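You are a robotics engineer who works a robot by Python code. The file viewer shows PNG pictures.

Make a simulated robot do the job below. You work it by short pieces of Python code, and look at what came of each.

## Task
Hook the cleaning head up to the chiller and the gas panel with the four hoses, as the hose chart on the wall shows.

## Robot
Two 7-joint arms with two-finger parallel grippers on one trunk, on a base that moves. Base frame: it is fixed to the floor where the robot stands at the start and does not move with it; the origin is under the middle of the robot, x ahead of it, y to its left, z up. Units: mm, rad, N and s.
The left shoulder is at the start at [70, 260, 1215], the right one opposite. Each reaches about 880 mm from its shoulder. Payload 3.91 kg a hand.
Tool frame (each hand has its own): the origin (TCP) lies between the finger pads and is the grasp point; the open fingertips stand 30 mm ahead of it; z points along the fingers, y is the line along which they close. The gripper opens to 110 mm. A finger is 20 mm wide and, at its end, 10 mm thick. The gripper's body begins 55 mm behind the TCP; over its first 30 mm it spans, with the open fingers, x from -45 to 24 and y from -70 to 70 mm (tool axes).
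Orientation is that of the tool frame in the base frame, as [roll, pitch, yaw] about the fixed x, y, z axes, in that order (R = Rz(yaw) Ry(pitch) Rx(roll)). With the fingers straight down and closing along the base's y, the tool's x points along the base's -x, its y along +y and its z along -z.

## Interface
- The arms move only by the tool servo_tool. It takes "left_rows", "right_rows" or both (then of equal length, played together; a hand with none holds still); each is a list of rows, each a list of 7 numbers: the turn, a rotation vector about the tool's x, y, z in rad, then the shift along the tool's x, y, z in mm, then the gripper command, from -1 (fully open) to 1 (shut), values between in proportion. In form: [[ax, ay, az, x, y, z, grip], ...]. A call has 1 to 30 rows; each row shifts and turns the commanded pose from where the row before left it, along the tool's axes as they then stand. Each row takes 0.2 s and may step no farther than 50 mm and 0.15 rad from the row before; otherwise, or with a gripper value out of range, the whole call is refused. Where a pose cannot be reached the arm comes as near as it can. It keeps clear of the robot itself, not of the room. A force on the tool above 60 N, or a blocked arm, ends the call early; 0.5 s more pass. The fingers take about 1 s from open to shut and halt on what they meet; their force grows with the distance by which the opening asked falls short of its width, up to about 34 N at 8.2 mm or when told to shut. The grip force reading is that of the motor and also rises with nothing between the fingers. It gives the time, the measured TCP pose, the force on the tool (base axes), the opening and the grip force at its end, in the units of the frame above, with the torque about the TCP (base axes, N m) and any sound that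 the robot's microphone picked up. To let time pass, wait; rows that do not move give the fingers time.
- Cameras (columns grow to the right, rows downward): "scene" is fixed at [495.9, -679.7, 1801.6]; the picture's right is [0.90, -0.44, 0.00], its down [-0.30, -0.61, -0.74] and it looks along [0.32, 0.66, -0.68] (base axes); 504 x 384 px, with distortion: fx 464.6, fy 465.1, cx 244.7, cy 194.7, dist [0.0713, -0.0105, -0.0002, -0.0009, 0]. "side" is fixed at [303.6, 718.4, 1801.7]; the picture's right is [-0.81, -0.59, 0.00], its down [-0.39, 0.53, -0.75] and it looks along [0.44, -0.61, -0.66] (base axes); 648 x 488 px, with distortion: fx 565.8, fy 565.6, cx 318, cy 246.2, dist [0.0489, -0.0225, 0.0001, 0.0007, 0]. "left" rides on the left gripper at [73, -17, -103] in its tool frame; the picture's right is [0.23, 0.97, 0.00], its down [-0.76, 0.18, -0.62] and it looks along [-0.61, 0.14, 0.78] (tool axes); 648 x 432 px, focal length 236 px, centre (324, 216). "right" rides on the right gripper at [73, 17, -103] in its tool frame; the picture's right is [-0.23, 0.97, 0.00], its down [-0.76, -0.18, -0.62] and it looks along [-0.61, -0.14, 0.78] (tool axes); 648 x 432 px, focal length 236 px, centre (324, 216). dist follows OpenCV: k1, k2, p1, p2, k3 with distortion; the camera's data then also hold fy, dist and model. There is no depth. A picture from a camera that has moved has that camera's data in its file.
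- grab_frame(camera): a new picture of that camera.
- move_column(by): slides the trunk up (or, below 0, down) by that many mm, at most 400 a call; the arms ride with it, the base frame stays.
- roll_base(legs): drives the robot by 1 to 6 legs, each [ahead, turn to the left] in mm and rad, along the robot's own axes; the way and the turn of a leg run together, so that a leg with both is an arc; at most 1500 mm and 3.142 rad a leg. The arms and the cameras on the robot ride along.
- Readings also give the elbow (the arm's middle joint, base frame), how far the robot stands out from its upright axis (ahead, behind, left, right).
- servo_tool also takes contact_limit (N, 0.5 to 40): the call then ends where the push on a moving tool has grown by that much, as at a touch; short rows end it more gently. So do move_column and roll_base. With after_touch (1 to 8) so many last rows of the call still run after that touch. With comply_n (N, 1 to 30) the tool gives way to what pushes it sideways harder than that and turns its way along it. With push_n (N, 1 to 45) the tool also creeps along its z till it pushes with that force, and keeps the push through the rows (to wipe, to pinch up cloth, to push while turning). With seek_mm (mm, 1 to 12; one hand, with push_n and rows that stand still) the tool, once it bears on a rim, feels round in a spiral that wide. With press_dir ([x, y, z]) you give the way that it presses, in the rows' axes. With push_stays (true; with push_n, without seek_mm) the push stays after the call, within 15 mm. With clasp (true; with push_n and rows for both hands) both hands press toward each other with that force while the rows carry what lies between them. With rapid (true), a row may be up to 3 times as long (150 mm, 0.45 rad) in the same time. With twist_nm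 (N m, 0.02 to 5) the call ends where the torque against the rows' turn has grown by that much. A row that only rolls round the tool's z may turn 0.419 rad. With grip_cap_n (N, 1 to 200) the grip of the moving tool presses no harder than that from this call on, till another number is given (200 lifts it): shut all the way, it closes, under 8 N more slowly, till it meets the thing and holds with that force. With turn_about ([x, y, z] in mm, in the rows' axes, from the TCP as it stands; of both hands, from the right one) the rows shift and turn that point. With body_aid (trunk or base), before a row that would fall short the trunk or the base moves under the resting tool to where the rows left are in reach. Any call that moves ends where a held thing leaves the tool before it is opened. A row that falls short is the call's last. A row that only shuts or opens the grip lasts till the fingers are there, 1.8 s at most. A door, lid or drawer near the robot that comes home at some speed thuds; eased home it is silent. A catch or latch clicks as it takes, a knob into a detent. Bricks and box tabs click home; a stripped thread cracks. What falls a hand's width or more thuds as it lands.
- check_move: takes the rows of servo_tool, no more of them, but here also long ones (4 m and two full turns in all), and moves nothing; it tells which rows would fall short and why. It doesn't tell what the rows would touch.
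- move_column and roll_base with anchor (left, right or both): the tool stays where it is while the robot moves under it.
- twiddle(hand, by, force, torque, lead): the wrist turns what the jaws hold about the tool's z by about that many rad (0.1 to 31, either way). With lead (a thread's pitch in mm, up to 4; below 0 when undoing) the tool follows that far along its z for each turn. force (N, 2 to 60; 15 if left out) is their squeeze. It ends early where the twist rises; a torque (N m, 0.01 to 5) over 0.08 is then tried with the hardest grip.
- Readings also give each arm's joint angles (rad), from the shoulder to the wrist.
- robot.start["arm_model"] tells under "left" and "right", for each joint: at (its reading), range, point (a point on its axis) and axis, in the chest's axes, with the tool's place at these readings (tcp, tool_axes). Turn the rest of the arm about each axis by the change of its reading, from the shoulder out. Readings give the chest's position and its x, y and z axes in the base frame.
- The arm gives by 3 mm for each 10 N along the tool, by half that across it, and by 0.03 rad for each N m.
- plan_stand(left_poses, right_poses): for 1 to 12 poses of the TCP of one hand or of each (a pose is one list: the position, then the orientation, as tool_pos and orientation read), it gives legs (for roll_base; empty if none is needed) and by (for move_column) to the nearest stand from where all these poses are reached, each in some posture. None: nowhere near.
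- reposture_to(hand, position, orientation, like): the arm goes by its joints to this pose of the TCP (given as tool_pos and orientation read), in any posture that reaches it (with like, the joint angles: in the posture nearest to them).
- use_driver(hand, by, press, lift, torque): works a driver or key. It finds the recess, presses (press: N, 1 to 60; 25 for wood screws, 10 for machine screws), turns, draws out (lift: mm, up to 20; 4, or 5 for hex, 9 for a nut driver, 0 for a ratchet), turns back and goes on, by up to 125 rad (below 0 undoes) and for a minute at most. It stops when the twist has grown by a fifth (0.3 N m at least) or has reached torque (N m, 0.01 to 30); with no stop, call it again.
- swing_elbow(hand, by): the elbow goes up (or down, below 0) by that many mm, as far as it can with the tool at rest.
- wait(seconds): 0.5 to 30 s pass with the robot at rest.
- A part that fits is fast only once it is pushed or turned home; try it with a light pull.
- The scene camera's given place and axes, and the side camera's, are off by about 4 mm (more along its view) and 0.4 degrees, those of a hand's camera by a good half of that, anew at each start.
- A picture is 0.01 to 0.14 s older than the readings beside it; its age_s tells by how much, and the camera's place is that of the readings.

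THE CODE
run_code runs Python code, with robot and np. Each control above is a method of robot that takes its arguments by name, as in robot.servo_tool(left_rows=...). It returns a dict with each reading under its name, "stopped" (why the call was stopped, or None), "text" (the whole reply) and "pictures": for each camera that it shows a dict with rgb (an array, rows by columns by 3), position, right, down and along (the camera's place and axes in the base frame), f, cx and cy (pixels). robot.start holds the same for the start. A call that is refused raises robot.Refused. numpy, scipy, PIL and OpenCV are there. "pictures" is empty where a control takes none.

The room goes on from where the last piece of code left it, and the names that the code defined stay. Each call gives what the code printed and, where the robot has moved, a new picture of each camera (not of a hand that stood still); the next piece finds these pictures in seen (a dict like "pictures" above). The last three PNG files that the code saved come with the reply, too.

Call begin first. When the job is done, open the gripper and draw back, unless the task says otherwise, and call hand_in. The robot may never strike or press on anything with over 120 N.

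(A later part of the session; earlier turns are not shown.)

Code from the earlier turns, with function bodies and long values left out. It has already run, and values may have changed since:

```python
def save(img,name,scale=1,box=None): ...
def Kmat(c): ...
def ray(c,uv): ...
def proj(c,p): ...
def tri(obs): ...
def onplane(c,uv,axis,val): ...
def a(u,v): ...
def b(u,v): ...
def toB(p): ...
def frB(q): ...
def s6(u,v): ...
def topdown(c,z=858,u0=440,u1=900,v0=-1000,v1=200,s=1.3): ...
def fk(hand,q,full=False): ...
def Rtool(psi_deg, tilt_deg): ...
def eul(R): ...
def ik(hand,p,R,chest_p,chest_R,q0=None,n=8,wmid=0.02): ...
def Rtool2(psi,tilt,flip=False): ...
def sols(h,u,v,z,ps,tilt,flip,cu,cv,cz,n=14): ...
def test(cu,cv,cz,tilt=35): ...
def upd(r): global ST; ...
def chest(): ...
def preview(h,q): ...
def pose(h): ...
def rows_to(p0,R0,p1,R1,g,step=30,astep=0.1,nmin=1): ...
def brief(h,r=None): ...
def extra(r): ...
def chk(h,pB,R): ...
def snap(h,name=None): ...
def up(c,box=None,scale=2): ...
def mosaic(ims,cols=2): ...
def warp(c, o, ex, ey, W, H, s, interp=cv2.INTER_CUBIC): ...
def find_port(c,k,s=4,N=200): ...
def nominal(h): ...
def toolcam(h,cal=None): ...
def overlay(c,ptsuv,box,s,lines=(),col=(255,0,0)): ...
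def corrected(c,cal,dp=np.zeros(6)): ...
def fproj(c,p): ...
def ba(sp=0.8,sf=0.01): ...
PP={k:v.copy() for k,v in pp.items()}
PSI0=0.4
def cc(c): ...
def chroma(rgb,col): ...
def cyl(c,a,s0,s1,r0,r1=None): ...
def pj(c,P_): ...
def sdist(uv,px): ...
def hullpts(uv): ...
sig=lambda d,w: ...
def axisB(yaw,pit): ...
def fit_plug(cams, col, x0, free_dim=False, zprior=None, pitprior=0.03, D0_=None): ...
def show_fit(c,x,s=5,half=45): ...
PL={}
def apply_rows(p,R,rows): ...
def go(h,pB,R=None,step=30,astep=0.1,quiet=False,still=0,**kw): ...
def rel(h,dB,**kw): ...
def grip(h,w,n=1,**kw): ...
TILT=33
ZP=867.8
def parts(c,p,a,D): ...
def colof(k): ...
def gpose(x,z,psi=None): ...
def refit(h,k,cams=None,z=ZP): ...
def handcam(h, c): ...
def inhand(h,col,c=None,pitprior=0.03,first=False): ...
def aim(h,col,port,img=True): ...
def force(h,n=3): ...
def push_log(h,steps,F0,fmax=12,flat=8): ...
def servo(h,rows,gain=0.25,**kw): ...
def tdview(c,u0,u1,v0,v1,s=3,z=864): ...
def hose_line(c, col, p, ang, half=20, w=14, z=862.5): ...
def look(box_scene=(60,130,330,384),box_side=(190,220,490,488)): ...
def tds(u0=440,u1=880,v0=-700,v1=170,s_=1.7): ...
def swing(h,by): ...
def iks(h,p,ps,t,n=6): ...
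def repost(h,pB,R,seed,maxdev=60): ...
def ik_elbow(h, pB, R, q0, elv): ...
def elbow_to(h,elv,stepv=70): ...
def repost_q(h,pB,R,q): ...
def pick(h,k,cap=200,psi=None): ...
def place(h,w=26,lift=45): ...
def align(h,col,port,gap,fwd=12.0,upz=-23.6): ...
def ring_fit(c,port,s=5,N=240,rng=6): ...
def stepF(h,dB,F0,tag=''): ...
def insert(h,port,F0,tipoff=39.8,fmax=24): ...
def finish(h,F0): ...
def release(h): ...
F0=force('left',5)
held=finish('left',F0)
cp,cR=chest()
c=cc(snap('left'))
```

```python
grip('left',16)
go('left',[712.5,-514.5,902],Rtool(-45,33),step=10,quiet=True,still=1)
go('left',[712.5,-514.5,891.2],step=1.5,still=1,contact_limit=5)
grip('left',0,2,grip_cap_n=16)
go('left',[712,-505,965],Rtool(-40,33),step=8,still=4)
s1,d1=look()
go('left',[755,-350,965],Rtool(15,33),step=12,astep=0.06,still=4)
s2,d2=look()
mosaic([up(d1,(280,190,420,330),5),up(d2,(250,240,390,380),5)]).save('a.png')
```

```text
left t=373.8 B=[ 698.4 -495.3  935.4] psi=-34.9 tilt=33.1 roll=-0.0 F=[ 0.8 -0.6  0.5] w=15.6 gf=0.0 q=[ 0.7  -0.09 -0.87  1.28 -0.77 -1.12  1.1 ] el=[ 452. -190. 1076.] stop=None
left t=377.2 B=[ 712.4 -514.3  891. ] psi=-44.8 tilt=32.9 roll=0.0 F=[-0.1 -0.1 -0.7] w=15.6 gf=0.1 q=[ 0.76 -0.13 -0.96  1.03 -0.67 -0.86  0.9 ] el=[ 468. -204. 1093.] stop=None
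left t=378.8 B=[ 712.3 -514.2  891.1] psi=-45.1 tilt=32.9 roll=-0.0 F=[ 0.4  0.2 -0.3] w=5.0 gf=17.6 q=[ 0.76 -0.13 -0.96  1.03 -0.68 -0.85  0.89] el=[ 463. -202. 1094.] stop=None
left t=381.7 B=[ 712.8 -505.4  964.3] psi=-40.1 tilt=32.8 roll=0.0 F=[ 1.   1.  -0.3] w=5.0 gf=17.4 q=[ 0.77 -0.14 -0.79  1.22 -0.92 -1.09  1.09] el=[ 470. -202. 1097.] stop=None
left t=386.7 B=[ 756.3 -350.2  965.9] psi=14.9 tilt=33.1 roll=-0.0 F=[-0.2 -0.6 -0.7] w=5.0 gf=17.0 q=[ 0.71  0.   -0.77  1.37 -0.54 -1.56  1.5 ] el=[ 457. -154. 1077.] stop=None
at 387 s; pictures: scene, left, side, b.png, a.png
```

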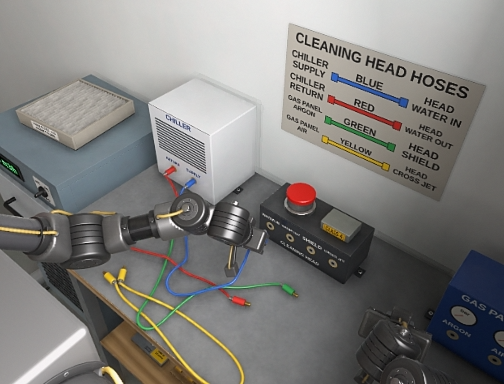

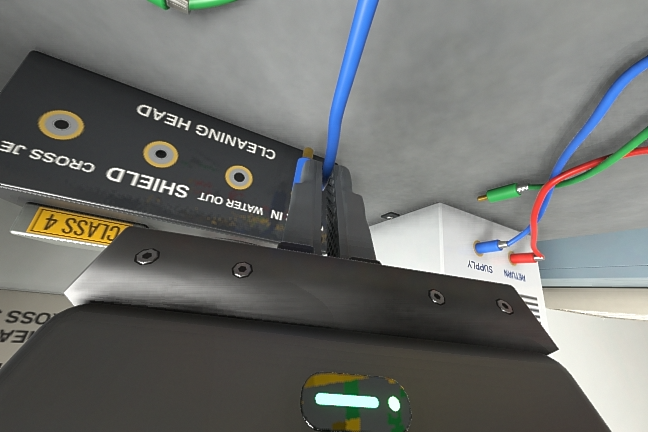

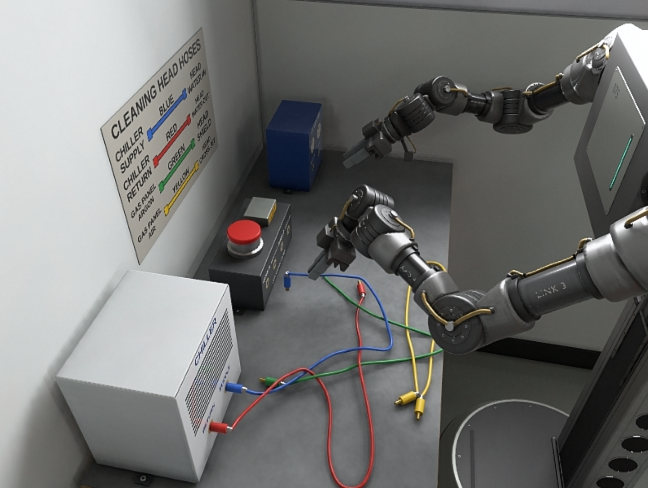

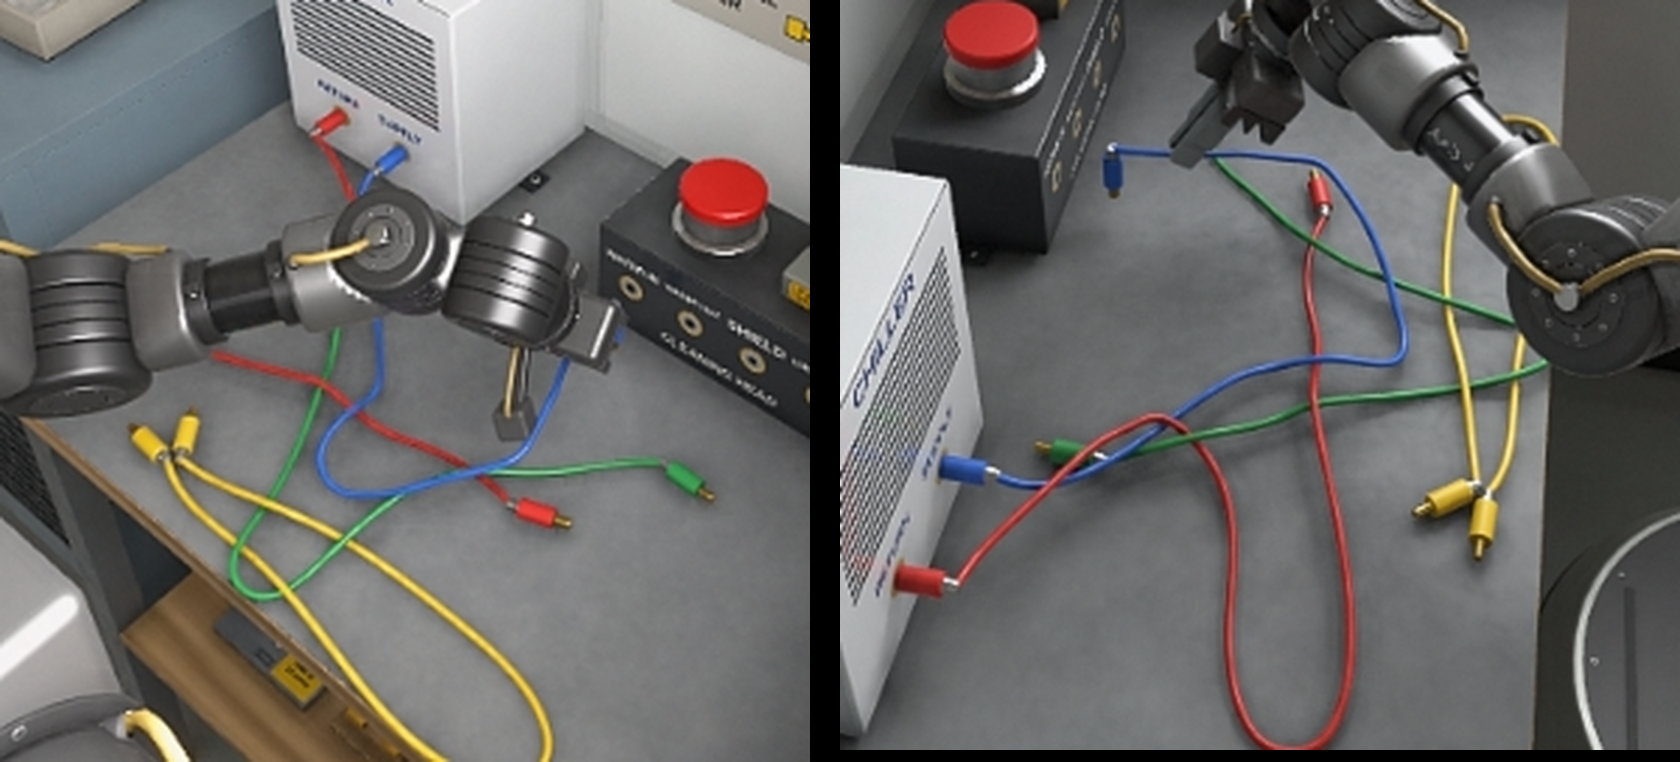

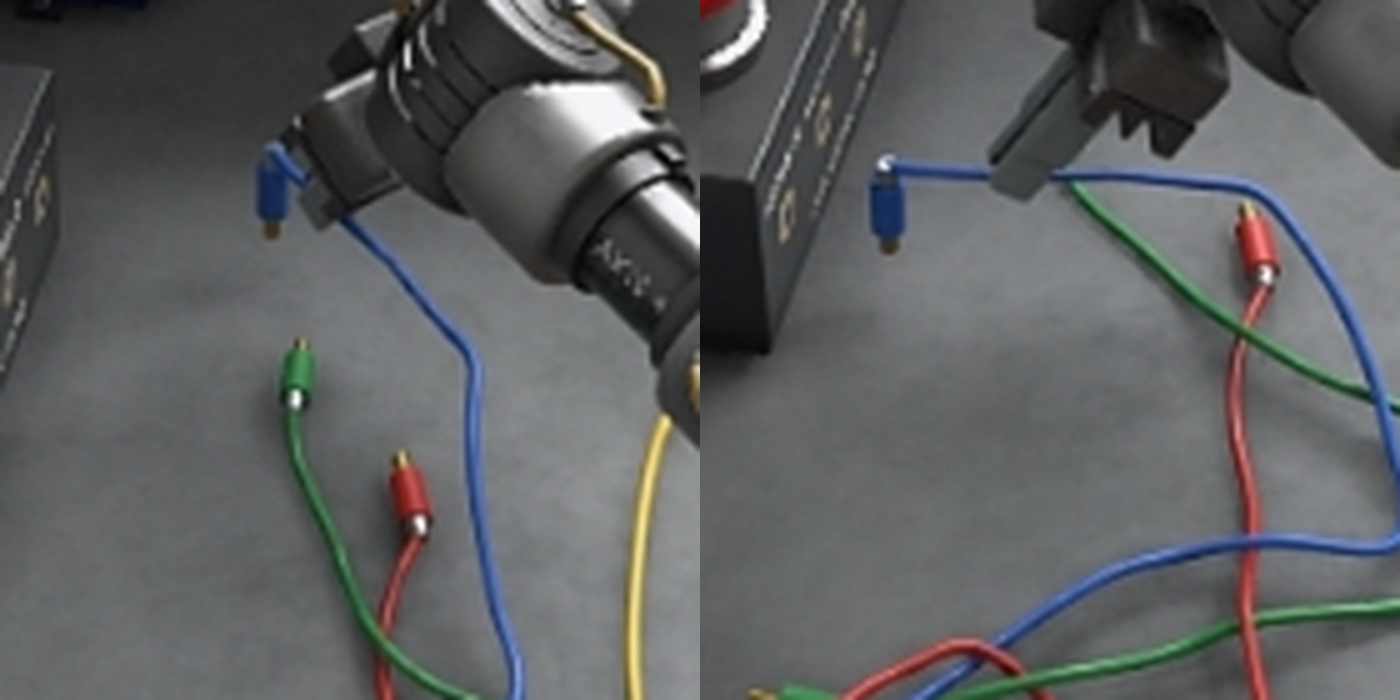

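```python
go('left',[770,-340,945],Rtool(8,33),step=6,still=2,quiet=True)
for du,z in((-6,938),(-18,932),(-32,921),(-44,908),(-54,897),(-58,893)):
    go('left',[770+du,-340+du*0.05,z],step=5,quiet=True,contact_limit=6)
brief('left')
grip('left',26,2)
rel('left',[0,0,45],step=10,quiet=True)
go('left',[770,-335,935],Rtool(0,33),still=2)
c=cc(snap('left'));tdview(c,700,870,-420,-260,5,866).save('a.png');tds();
```

```text
left t=396.8 B=[ 712.  -343.3  893.4] psi=8.1 tilt=32.9 roll=-0.1 F=[ 0.8 -1.   0.8] w=5.0 gf=17.4 q=[ 0.64  0.12 -0.95  1.42 -0.53 -1.4   1.58] el=[ 435. -113. 1055.] stop=None
left t=397.9 B=[ 712.  -343.4  893. ] psi=8.1 tilt=32.9 roll=-0.1 F=[ 1.1 -0.6  1.4] w=26.4 gf=0.1 q=[ 0.64  0.12 -0.96  1.42 -0.53 -1.4   1.58] el=[ 435. -113. 1055.] stop=None
left t=400.5 B=[ 770.  -336.5  934.5] psi=-0.1 tilt=32.9 roll=-0.0 F=[-0.2 -0.   0.3] w=26.4 gf=0.2 q=[ 0.72  0.08 -0.78  1.32 -0.66 -1.3   1.4 ] el=[ 461. -121. 1078.] stop=None
at 400 s; pictures: scene, left, side, a.png, c.png
```

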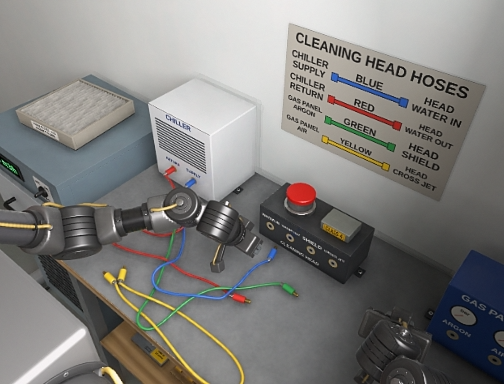

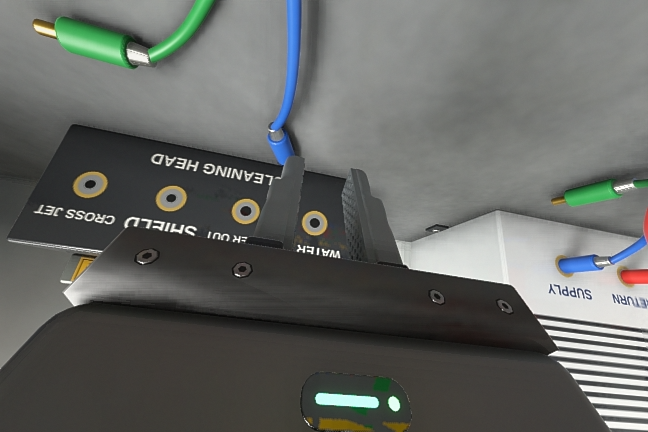

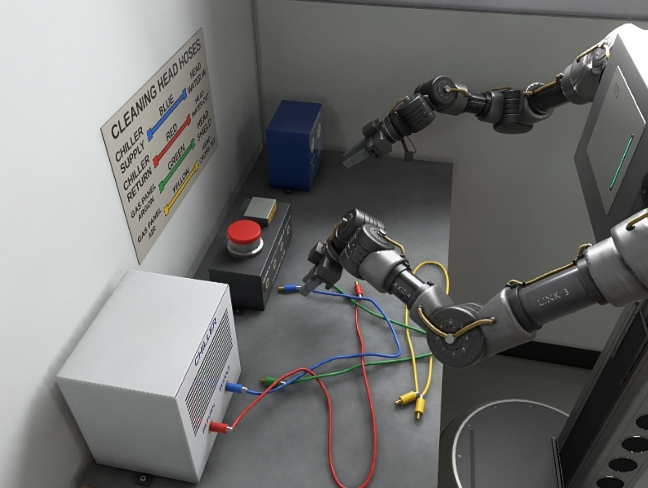

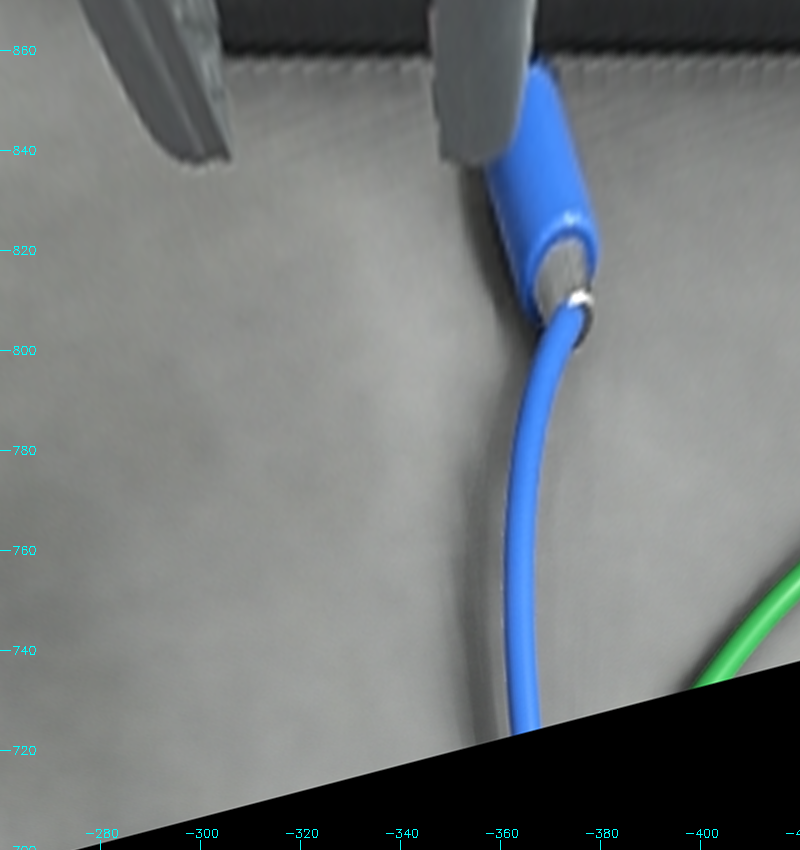

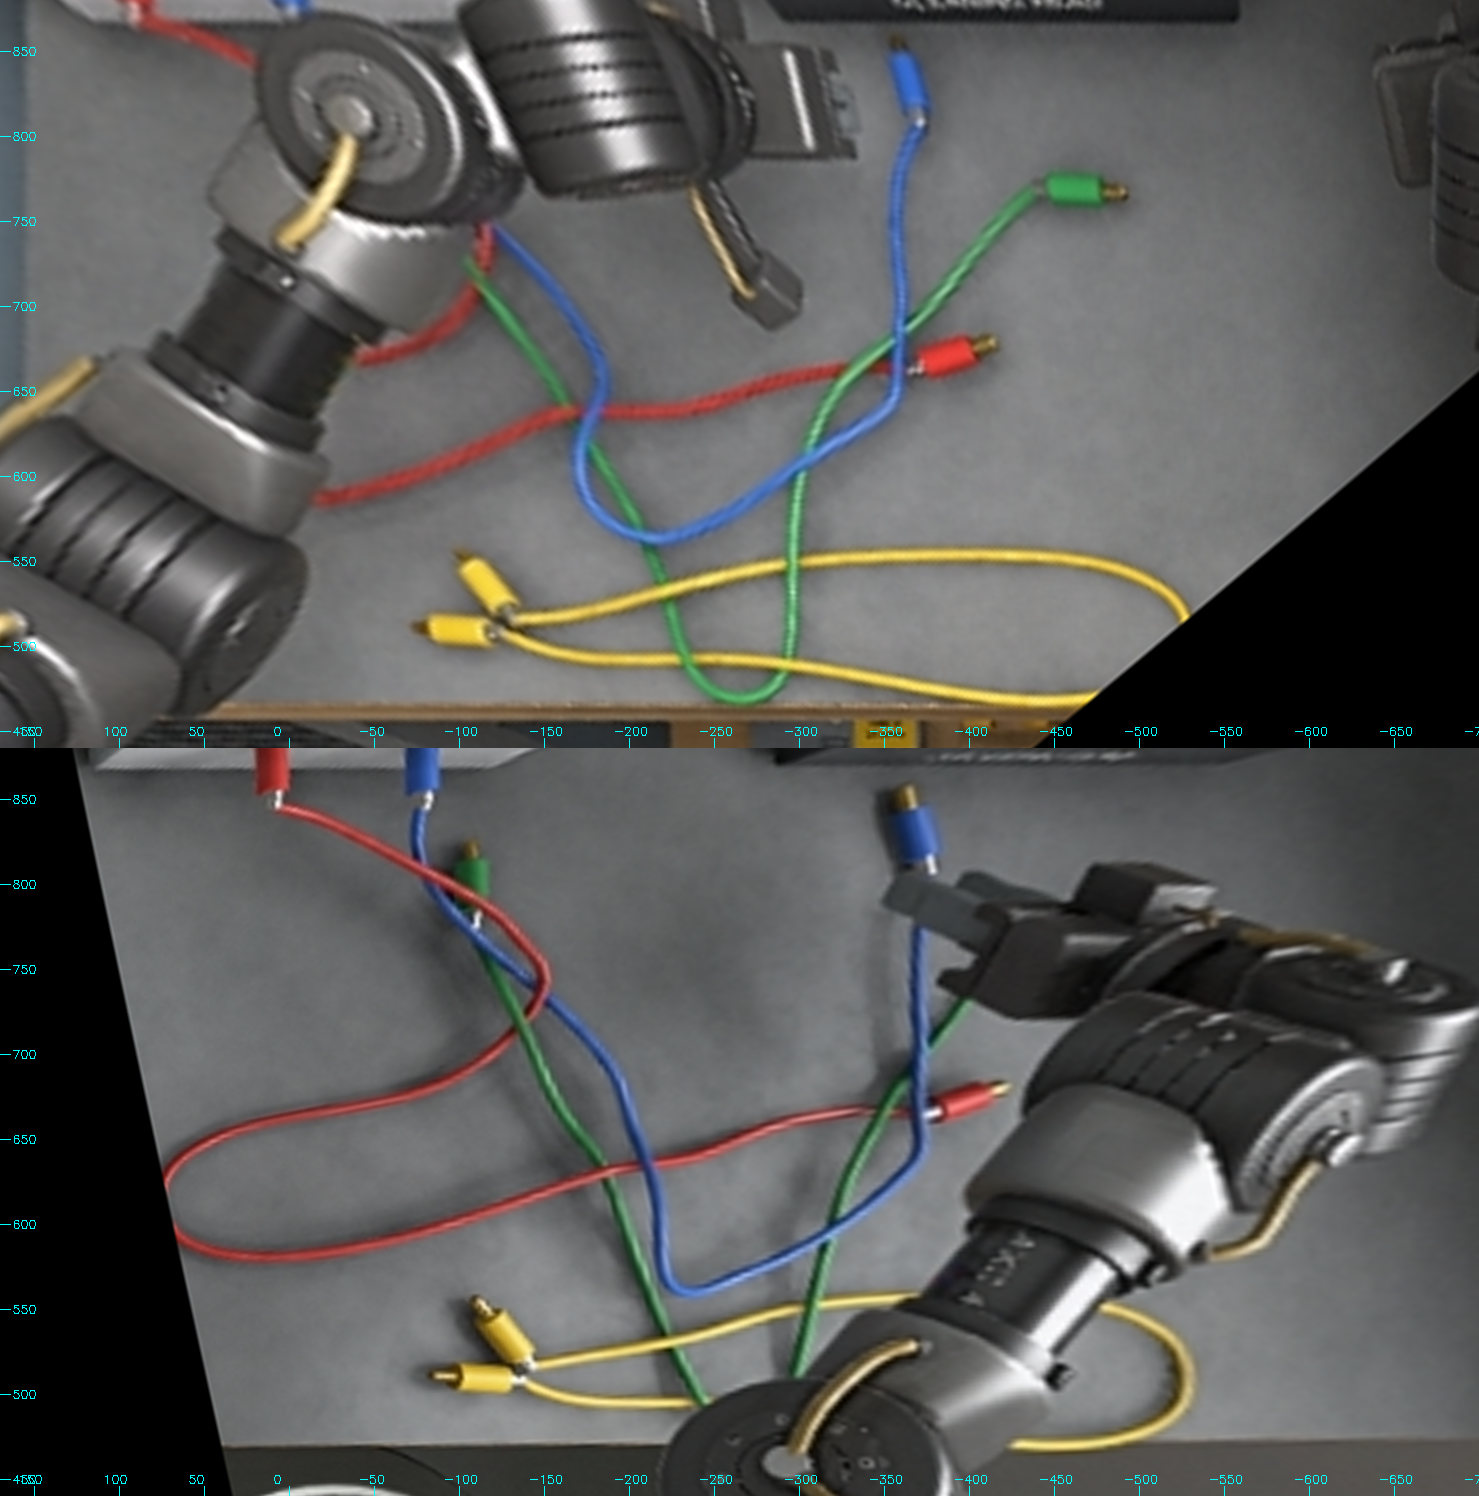

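```python
PL['blueB']=np.r_[828,-367,ZP,np.radians(17),0]
go('left',*gpose(PL['blueB'],925),still=2)
c,x=refit('left','blueB');im1=show_fit(c,x,5,70)
grip('left',28)
ok=pick('left','blueB');print(ok)
if ok:
    c,x=inhand('left','blue');im2=show_fit(c,x,7,50)
    rel('left',[-10,0,35],step=8,quiet=True)
    go('left',[810,PP['h1'][1],938],Rtool(PSI0,TILT),step=8,astep=0.05,still=3)
    d,im=align('left','blue','h1',8)
    mosaic([mosaic([im1,im2]),im],1).save('a.png')
```

```text
left t=401.7 B=[ 816.7 -368.8  926. ] psi=16.9 tilt=32.8 roll=-0.4 F=[-1.2  0.2  0.5] w=26.4 gf=0.1 q=[ 0.88 -0.1  -0.92  0.9  -0.37 -1.26  1.48] el=[ 494. -191. 1128.] stop=None
blueB [ 827.419 -368.556  867.801] [15.54   0.616]
left t=402.6 B=[ 817.4 -370.9  926.5] psi=16.9 tilt=32.8 roll=-0.3 F=[-0.4  1.4 -0.7] w=28.1 gf=0.1 q=[ 0.88 -0.1  -0.92  0.9  -0.37 -1.27  1.48] el=[ 494. -193. 1125.] stop=None
left t=405.2 B=[ 815.  -373.5  892. ] psi=15.3 tilt=32.9 roll=-0.2 F=[-0.1 -0.8 -1.5] w=28.1 gf=0.0 q=[ 0.87 -0.12 -1.    0.78 -0.3  -1.15  1.46] el=[ 490. -202. 1122.] stop=None
left t=406.0 B=[ 814.9 -373.2  891.8] psi=15.5 tilt=32.9 roll=-0.2 F=[-0.6  0.1  0.4] w=14.3 gf=34.2 q=[ 0.87 -0.12 -1.    0.78 -0.3  -1.15  1.46] el=[ 488. -200. 1125.] stop=None
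True
in hand: fwd 12.1 lat 0.5 up -23.7 dyaw 2.1 pitch 0.9
left t=409.4 B=[ 810.3 -327.9  938.6] psi=0.3 tilt=33.1 roll=-0.1 F=[-0.3 -0.1 -0.8] w=14.3 gf=34.0 q=[ 0.81  0.07 -0.8   1.15 -0.64 -1.2   1.37] el=[ 486. -127. 1103.] stop=None
port seen [ 871.193 -328.814  911.985] tip [ 849.818 -327.638  914.55 ] d [21.375 -1.232 -2.565]
at 409 s; pictures: scene, left, side, a.png
```

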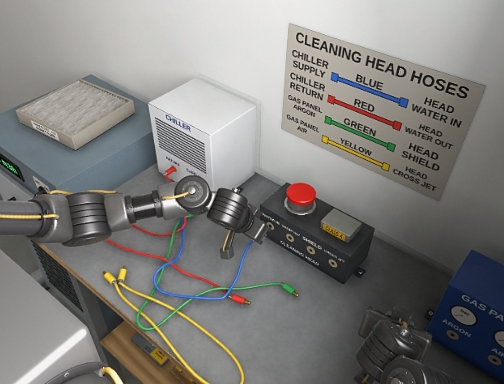

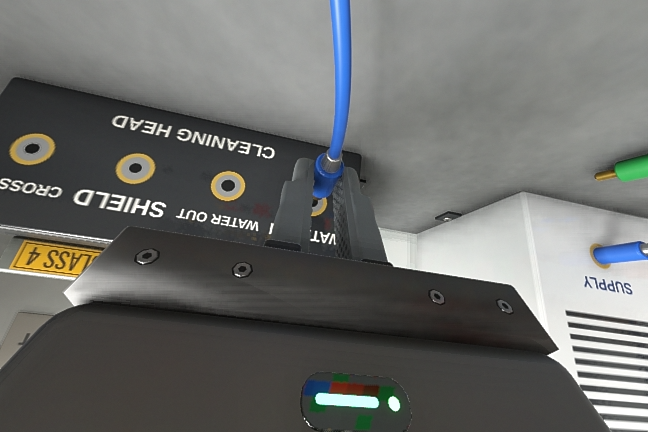

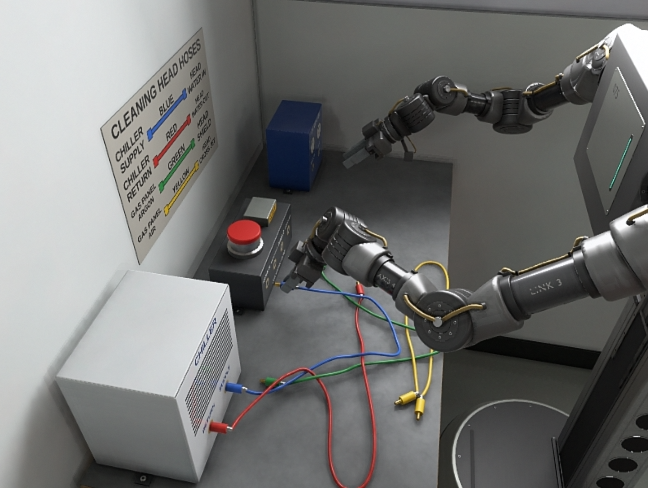

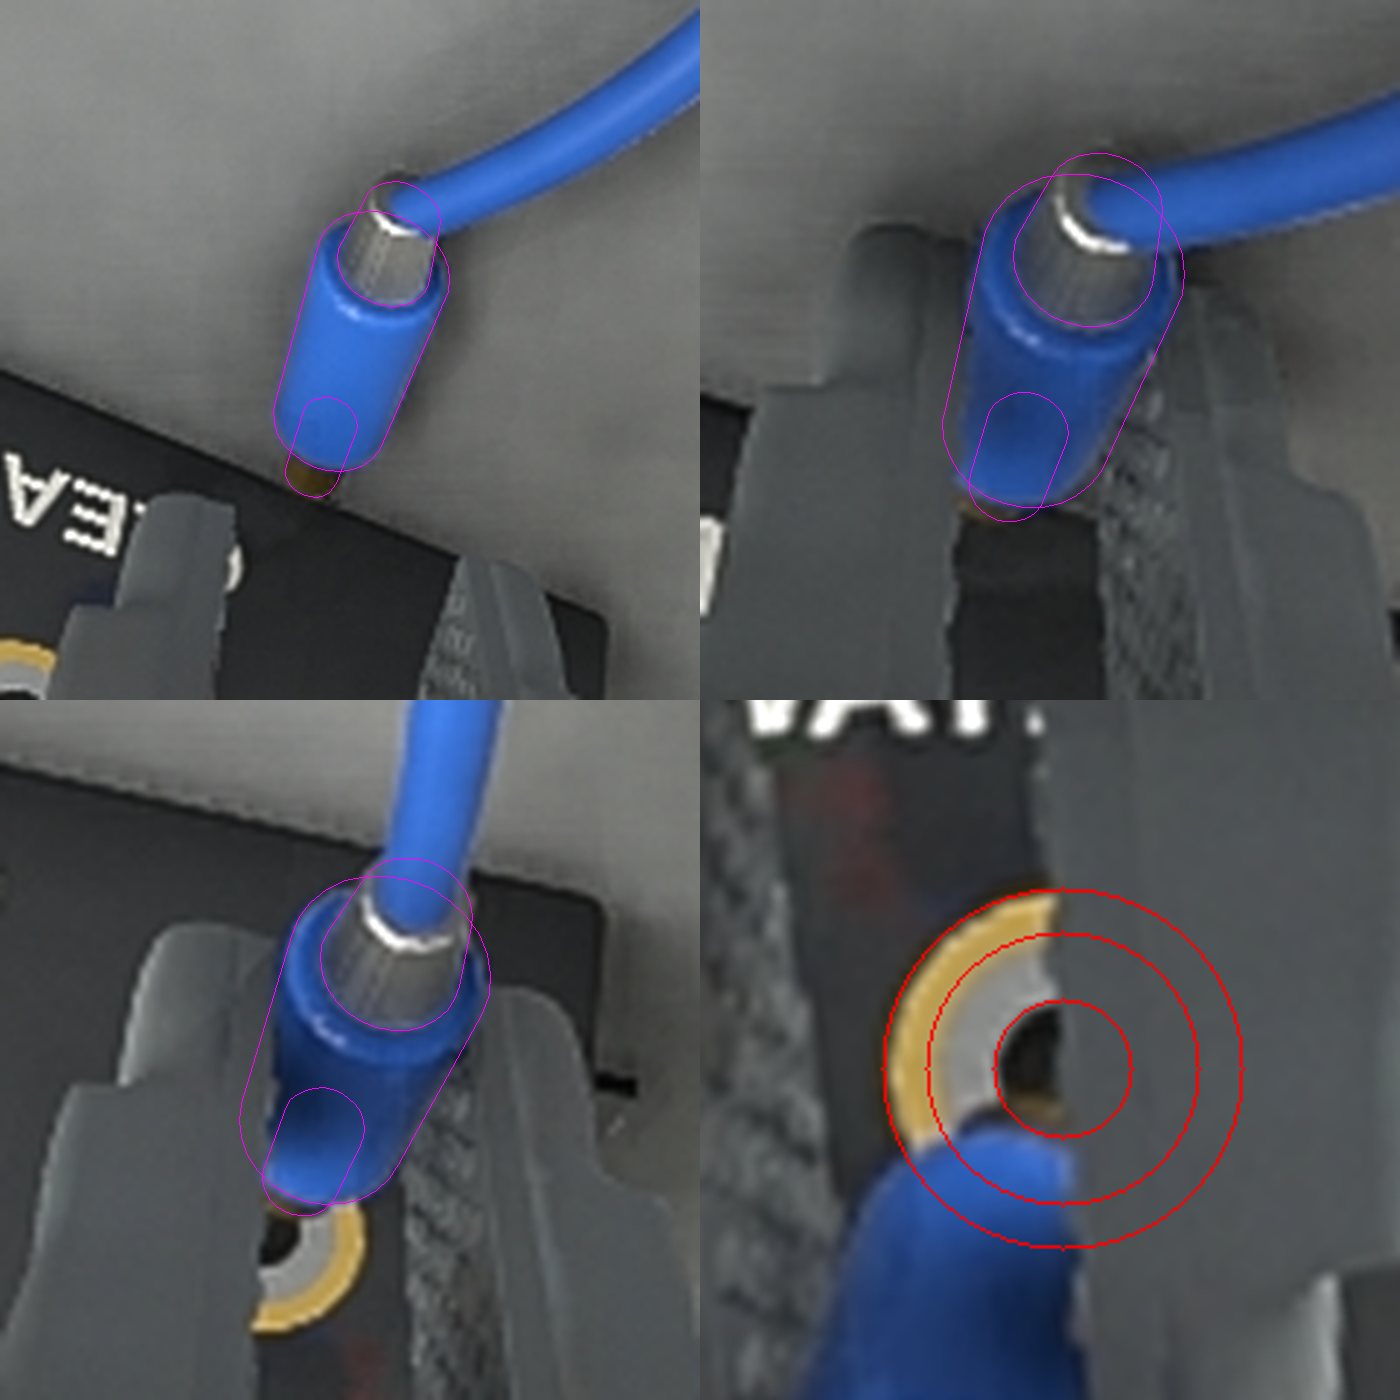

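```python
def approach(h,col,port,bias=(0,0,0.8),**kw):
    ims=[]
    d,im=align(h,col,port,10,**kw);rel(h,d+bias,step=4,still=3,gain=0,quiet=True)
    d,im=align(h,col,port,6,**kw);ims.append(im);rel(h,d+bias,step=2,still=3,gain=0,quiet=True)
    d,im=align(h,col,port,6,**kw);ims.append(im);mosaic(ims,1).save('a.png');return d+bias
d=approach('left','blue','h1')
if np.hypot(d[1],d[2])<1.0:
    F0=force('left',5);print(F0)
    ok=insert('left','h1',F0)
    up(snap('left'),(250,110,400,250),5).save('b.png')
```

```text
port seen [ 871.193 -328.814  912.185] tip [ 849.818 -327.638  914.55 ] d [21.375 -1.246 -2.365]
port seen [ 871.193 -328.414  912.585] tip [ 861.193 -328.884  912.985] d [10.     0.428 -0.4  ]
port seen [ 871.193 -328.414  912.585] tip [ 865.193 -328.456  913.385] d [ 6.   0.  -0.8]
[-0.579 -0.071 -0.6  ]
0 cmd [ 826.9 -328.7  937. ] meas [ 827.9 -328.7  937.9] F [ 0.2 -0.1  0.5] w 14.3
1 cmd [ 828.4 -328.7  937. ] meas [ 828.2 -328.4  937. ] F [ 0.8 -0.5  0.3] w 14.3
2 cmd [ 829.9 -328.7  937. ] meas [ 829.4 -328.5  937.4] F [-1.  -1.   0.6] w 14.3
3 cmd [ 831.4 -328.7  937. ] meas [ 829.8 -328.6  937.2] F [-0.4 -1.8  2.7] w 14.3
4 cmd [ 832.9 -329.   937.4] meas [ 830.1 -328.8  938.8] F [-2.5 -0.9  1.3] w 14.3
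5 cmd [ 834.4 -328.9  937.4] meas [ 830.7 -328.7  938.9] F [-3.4 -1.5  2.8] w 14.3
6 cmd [ 835.9 -329.2  937.8] meas [ 833.6 -328.7  937.5] F [-3.1 -0.6  2.4] w 14.3
7 cmd [ 837.4 -329.2  938.2] meas [ 834.1 -328.7  937.6] F [-3.5 -0.6  1.9] w 14.3
8 cmd [ 838.9 -329.1  938.5] meas [ 834.8 -328.7  939. ] F [-6.  -0.   2.1] w 14.4
9 cmd [ 840.4 -329.1  938.8] meas [ 836.1 -329.   939.4] F [-9.5  0.2  2.1] w 14.4
10 cmd [ 841.9 -329.1  939.1] meas [ 836.6 -328.9  939.6] F [-10.3  -0.7  -0.3] w 14.4
11 cmd [ 843.4 -329.1  939.1] meas [ 837.8 -328.8  939. ] F [-13.   -0.4  -0.2] w 14.4
12 cmd [ 844.9 -329.1  939.1] meas [ 838.  -328.9  939. ] F [-14.2  -0.5  -0.1] w 14.4
  >> heard: snap
13 cmd [ 846.4 -329.1  939.1] meas [ 839.8 -329.7  939.1] F [-10.4  -1.3  -0.8] w 14.4
SNAP at depth 8.4
at 429 s; pictures: scene, left, side, a.png, b.png
```

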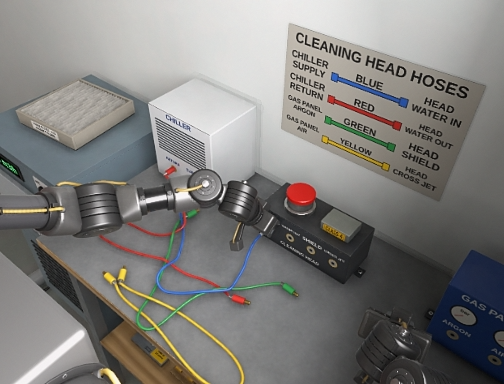

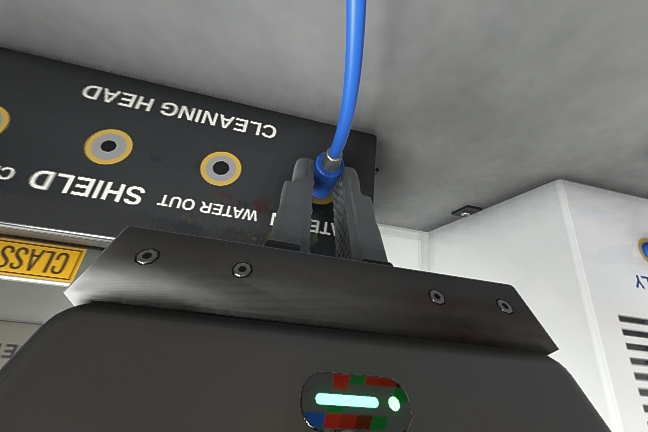

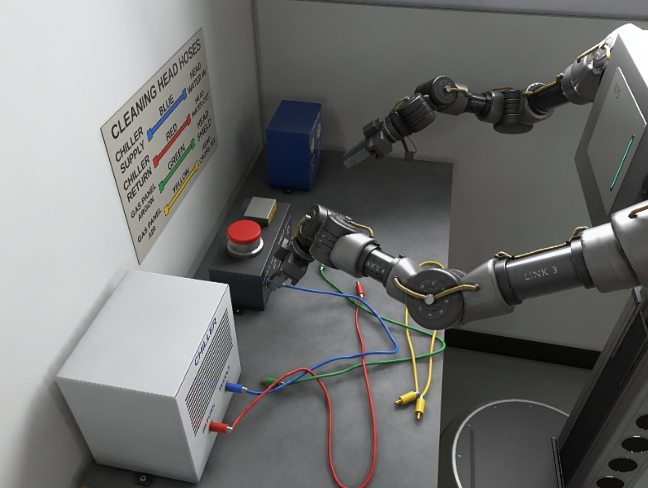

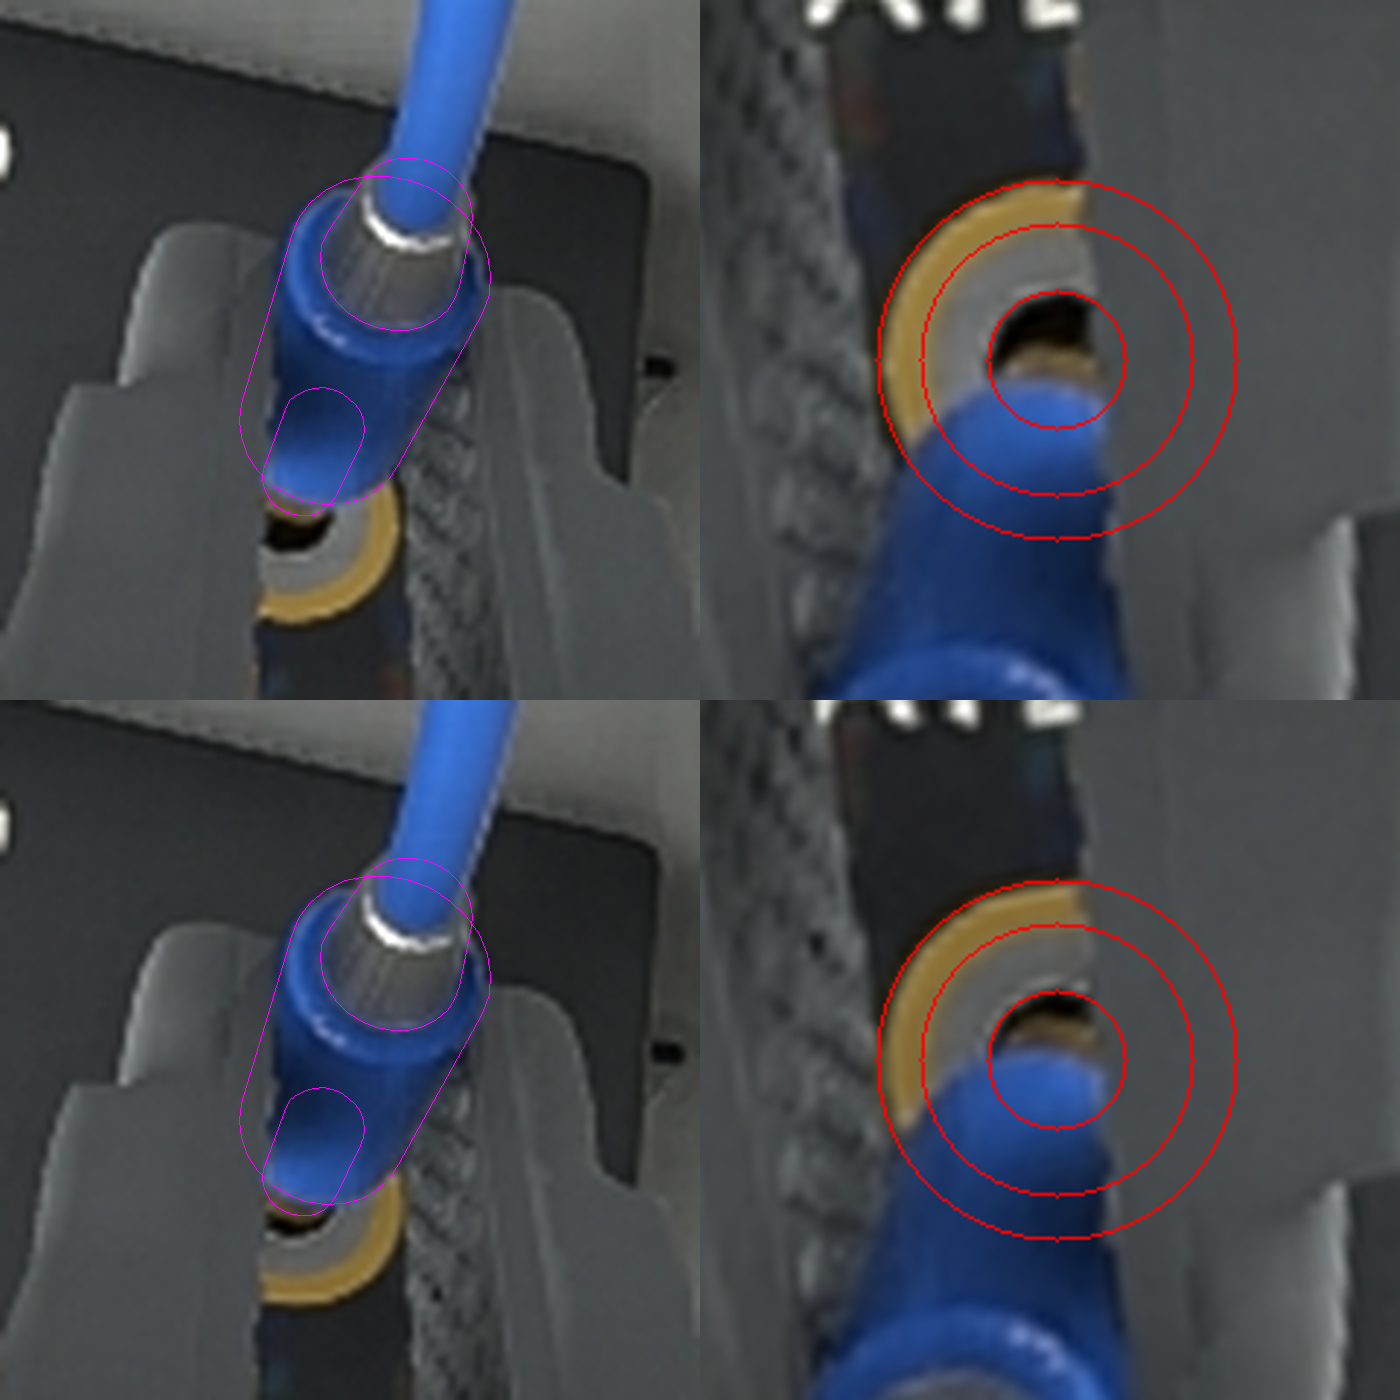

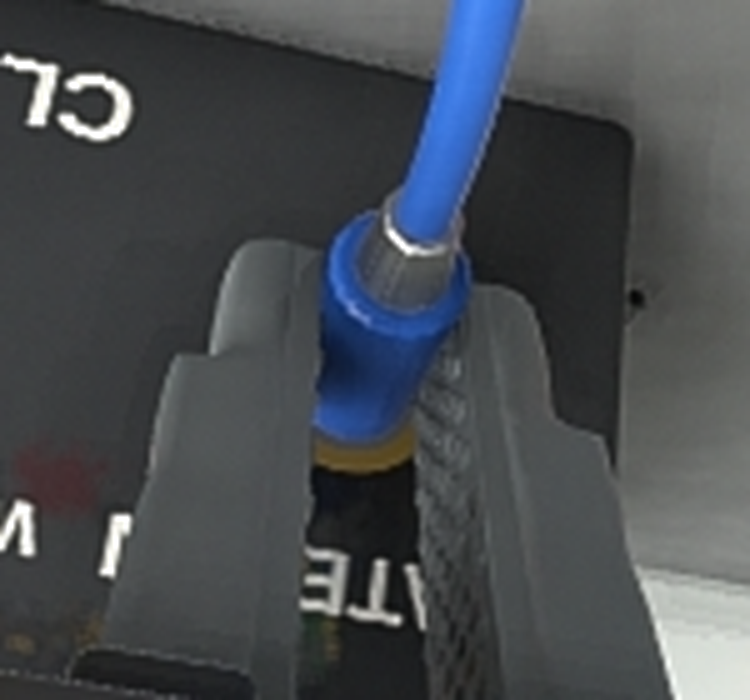

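```python
held=finish('left',F0)
if held:
    c=release('left');up(c,(50,0,500,260),3).save('a.png')
    go('left',[730,-150,1040],Rtool(-5,48),still=1)
    go('left',[730,0,1045],Rtool(0,50),still=1)
    tds(v0=-900,s_=1.4)
```

```text
seat cmd [ 847.6 -329.1  939.1] meas [ 841.9 -329.   938.7] F [-11.7  -0.6   0.7] w 14.4
seat cmd [ 848.8 -329.1  939.1] meas [ 842.  -329.   938.8] F [-15.4  -1.    0.4] w 14.4
seat cmd [ 850.  -329.1  939.1] meas [ 841.9 -329.1  938.8] F [-17.8   0.1   0.7] w 14.4
ease cmd [ 842.9 -329.1  939.1] meas [ 841.8 -329.1  938.6] F [-2.9 -0.7 -1.3] w 14.4
pull cmd [ 841.4 -329.1  939.1] meas [ 841.8 -329.   938.6] F [ 0.8 -3.1 -4.1] w 14.4
pull cmd [ 839.9 -329.1  939.1] meas [ 841.7 -329.   938.4] F [ 5.6 -1.3 -3.3] w 14.4
held True
neutral cmd [ 842.4 -329.1  939.1] meas [ 841.7 -329.1  938.6] F [-1.9  0.7 -4.4] w 14.4
left t=440.2 B=[ 842.1 -329.5  938.7] psi=0.2 tilt=32.4 roll=-0.2 F=[ 0.3 -0.6  0.3] w=32.5 gf=0.0 q=[ 0.89  0.02 -0.81  0.95 -0.57 -1.1   1.3 ] el=[ 502. -143. 1128.] stop=None
left t=443.4 B=[ 791.8 -328.8  985. ] psi=0.4 tilt=32.8 roll=0.2 F=[ 0.3 -0.  -0.1] w=32.5 gf=0.0 q=[ 0.76  0.02 -0.6   1.31 -0.8  -1.4   1.37] el=[ 473. -138. 1093.] stop=None
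left t=445.4 B=[ 728.1 -152.1 1038.2] psi=-5.1 tilt=48.0 roll=-0.1 F=[-0.  -0.8  0. ] w=32.5 gf=0.0 q=[ 0.44  0.24 -0.05  1.91 -1.28 -1.28  1.35] el=[ 379.  -44. 1031.] stop=None
left t=447.2 B=[ 731.6   -3.6 1044.2] psi=-0.1 tilt=49.8 roll=-0.1 F=[-0.3 -0.3  0.2] w=32.5 gf=0.1 q=[ 0.38  0.46  0.16  1.84 -1.22 -1.04  1.23] el=[ 345.   39. 1051.] stop=None
at 447 s; pictures: scene, left, side, a.png, c.png
```

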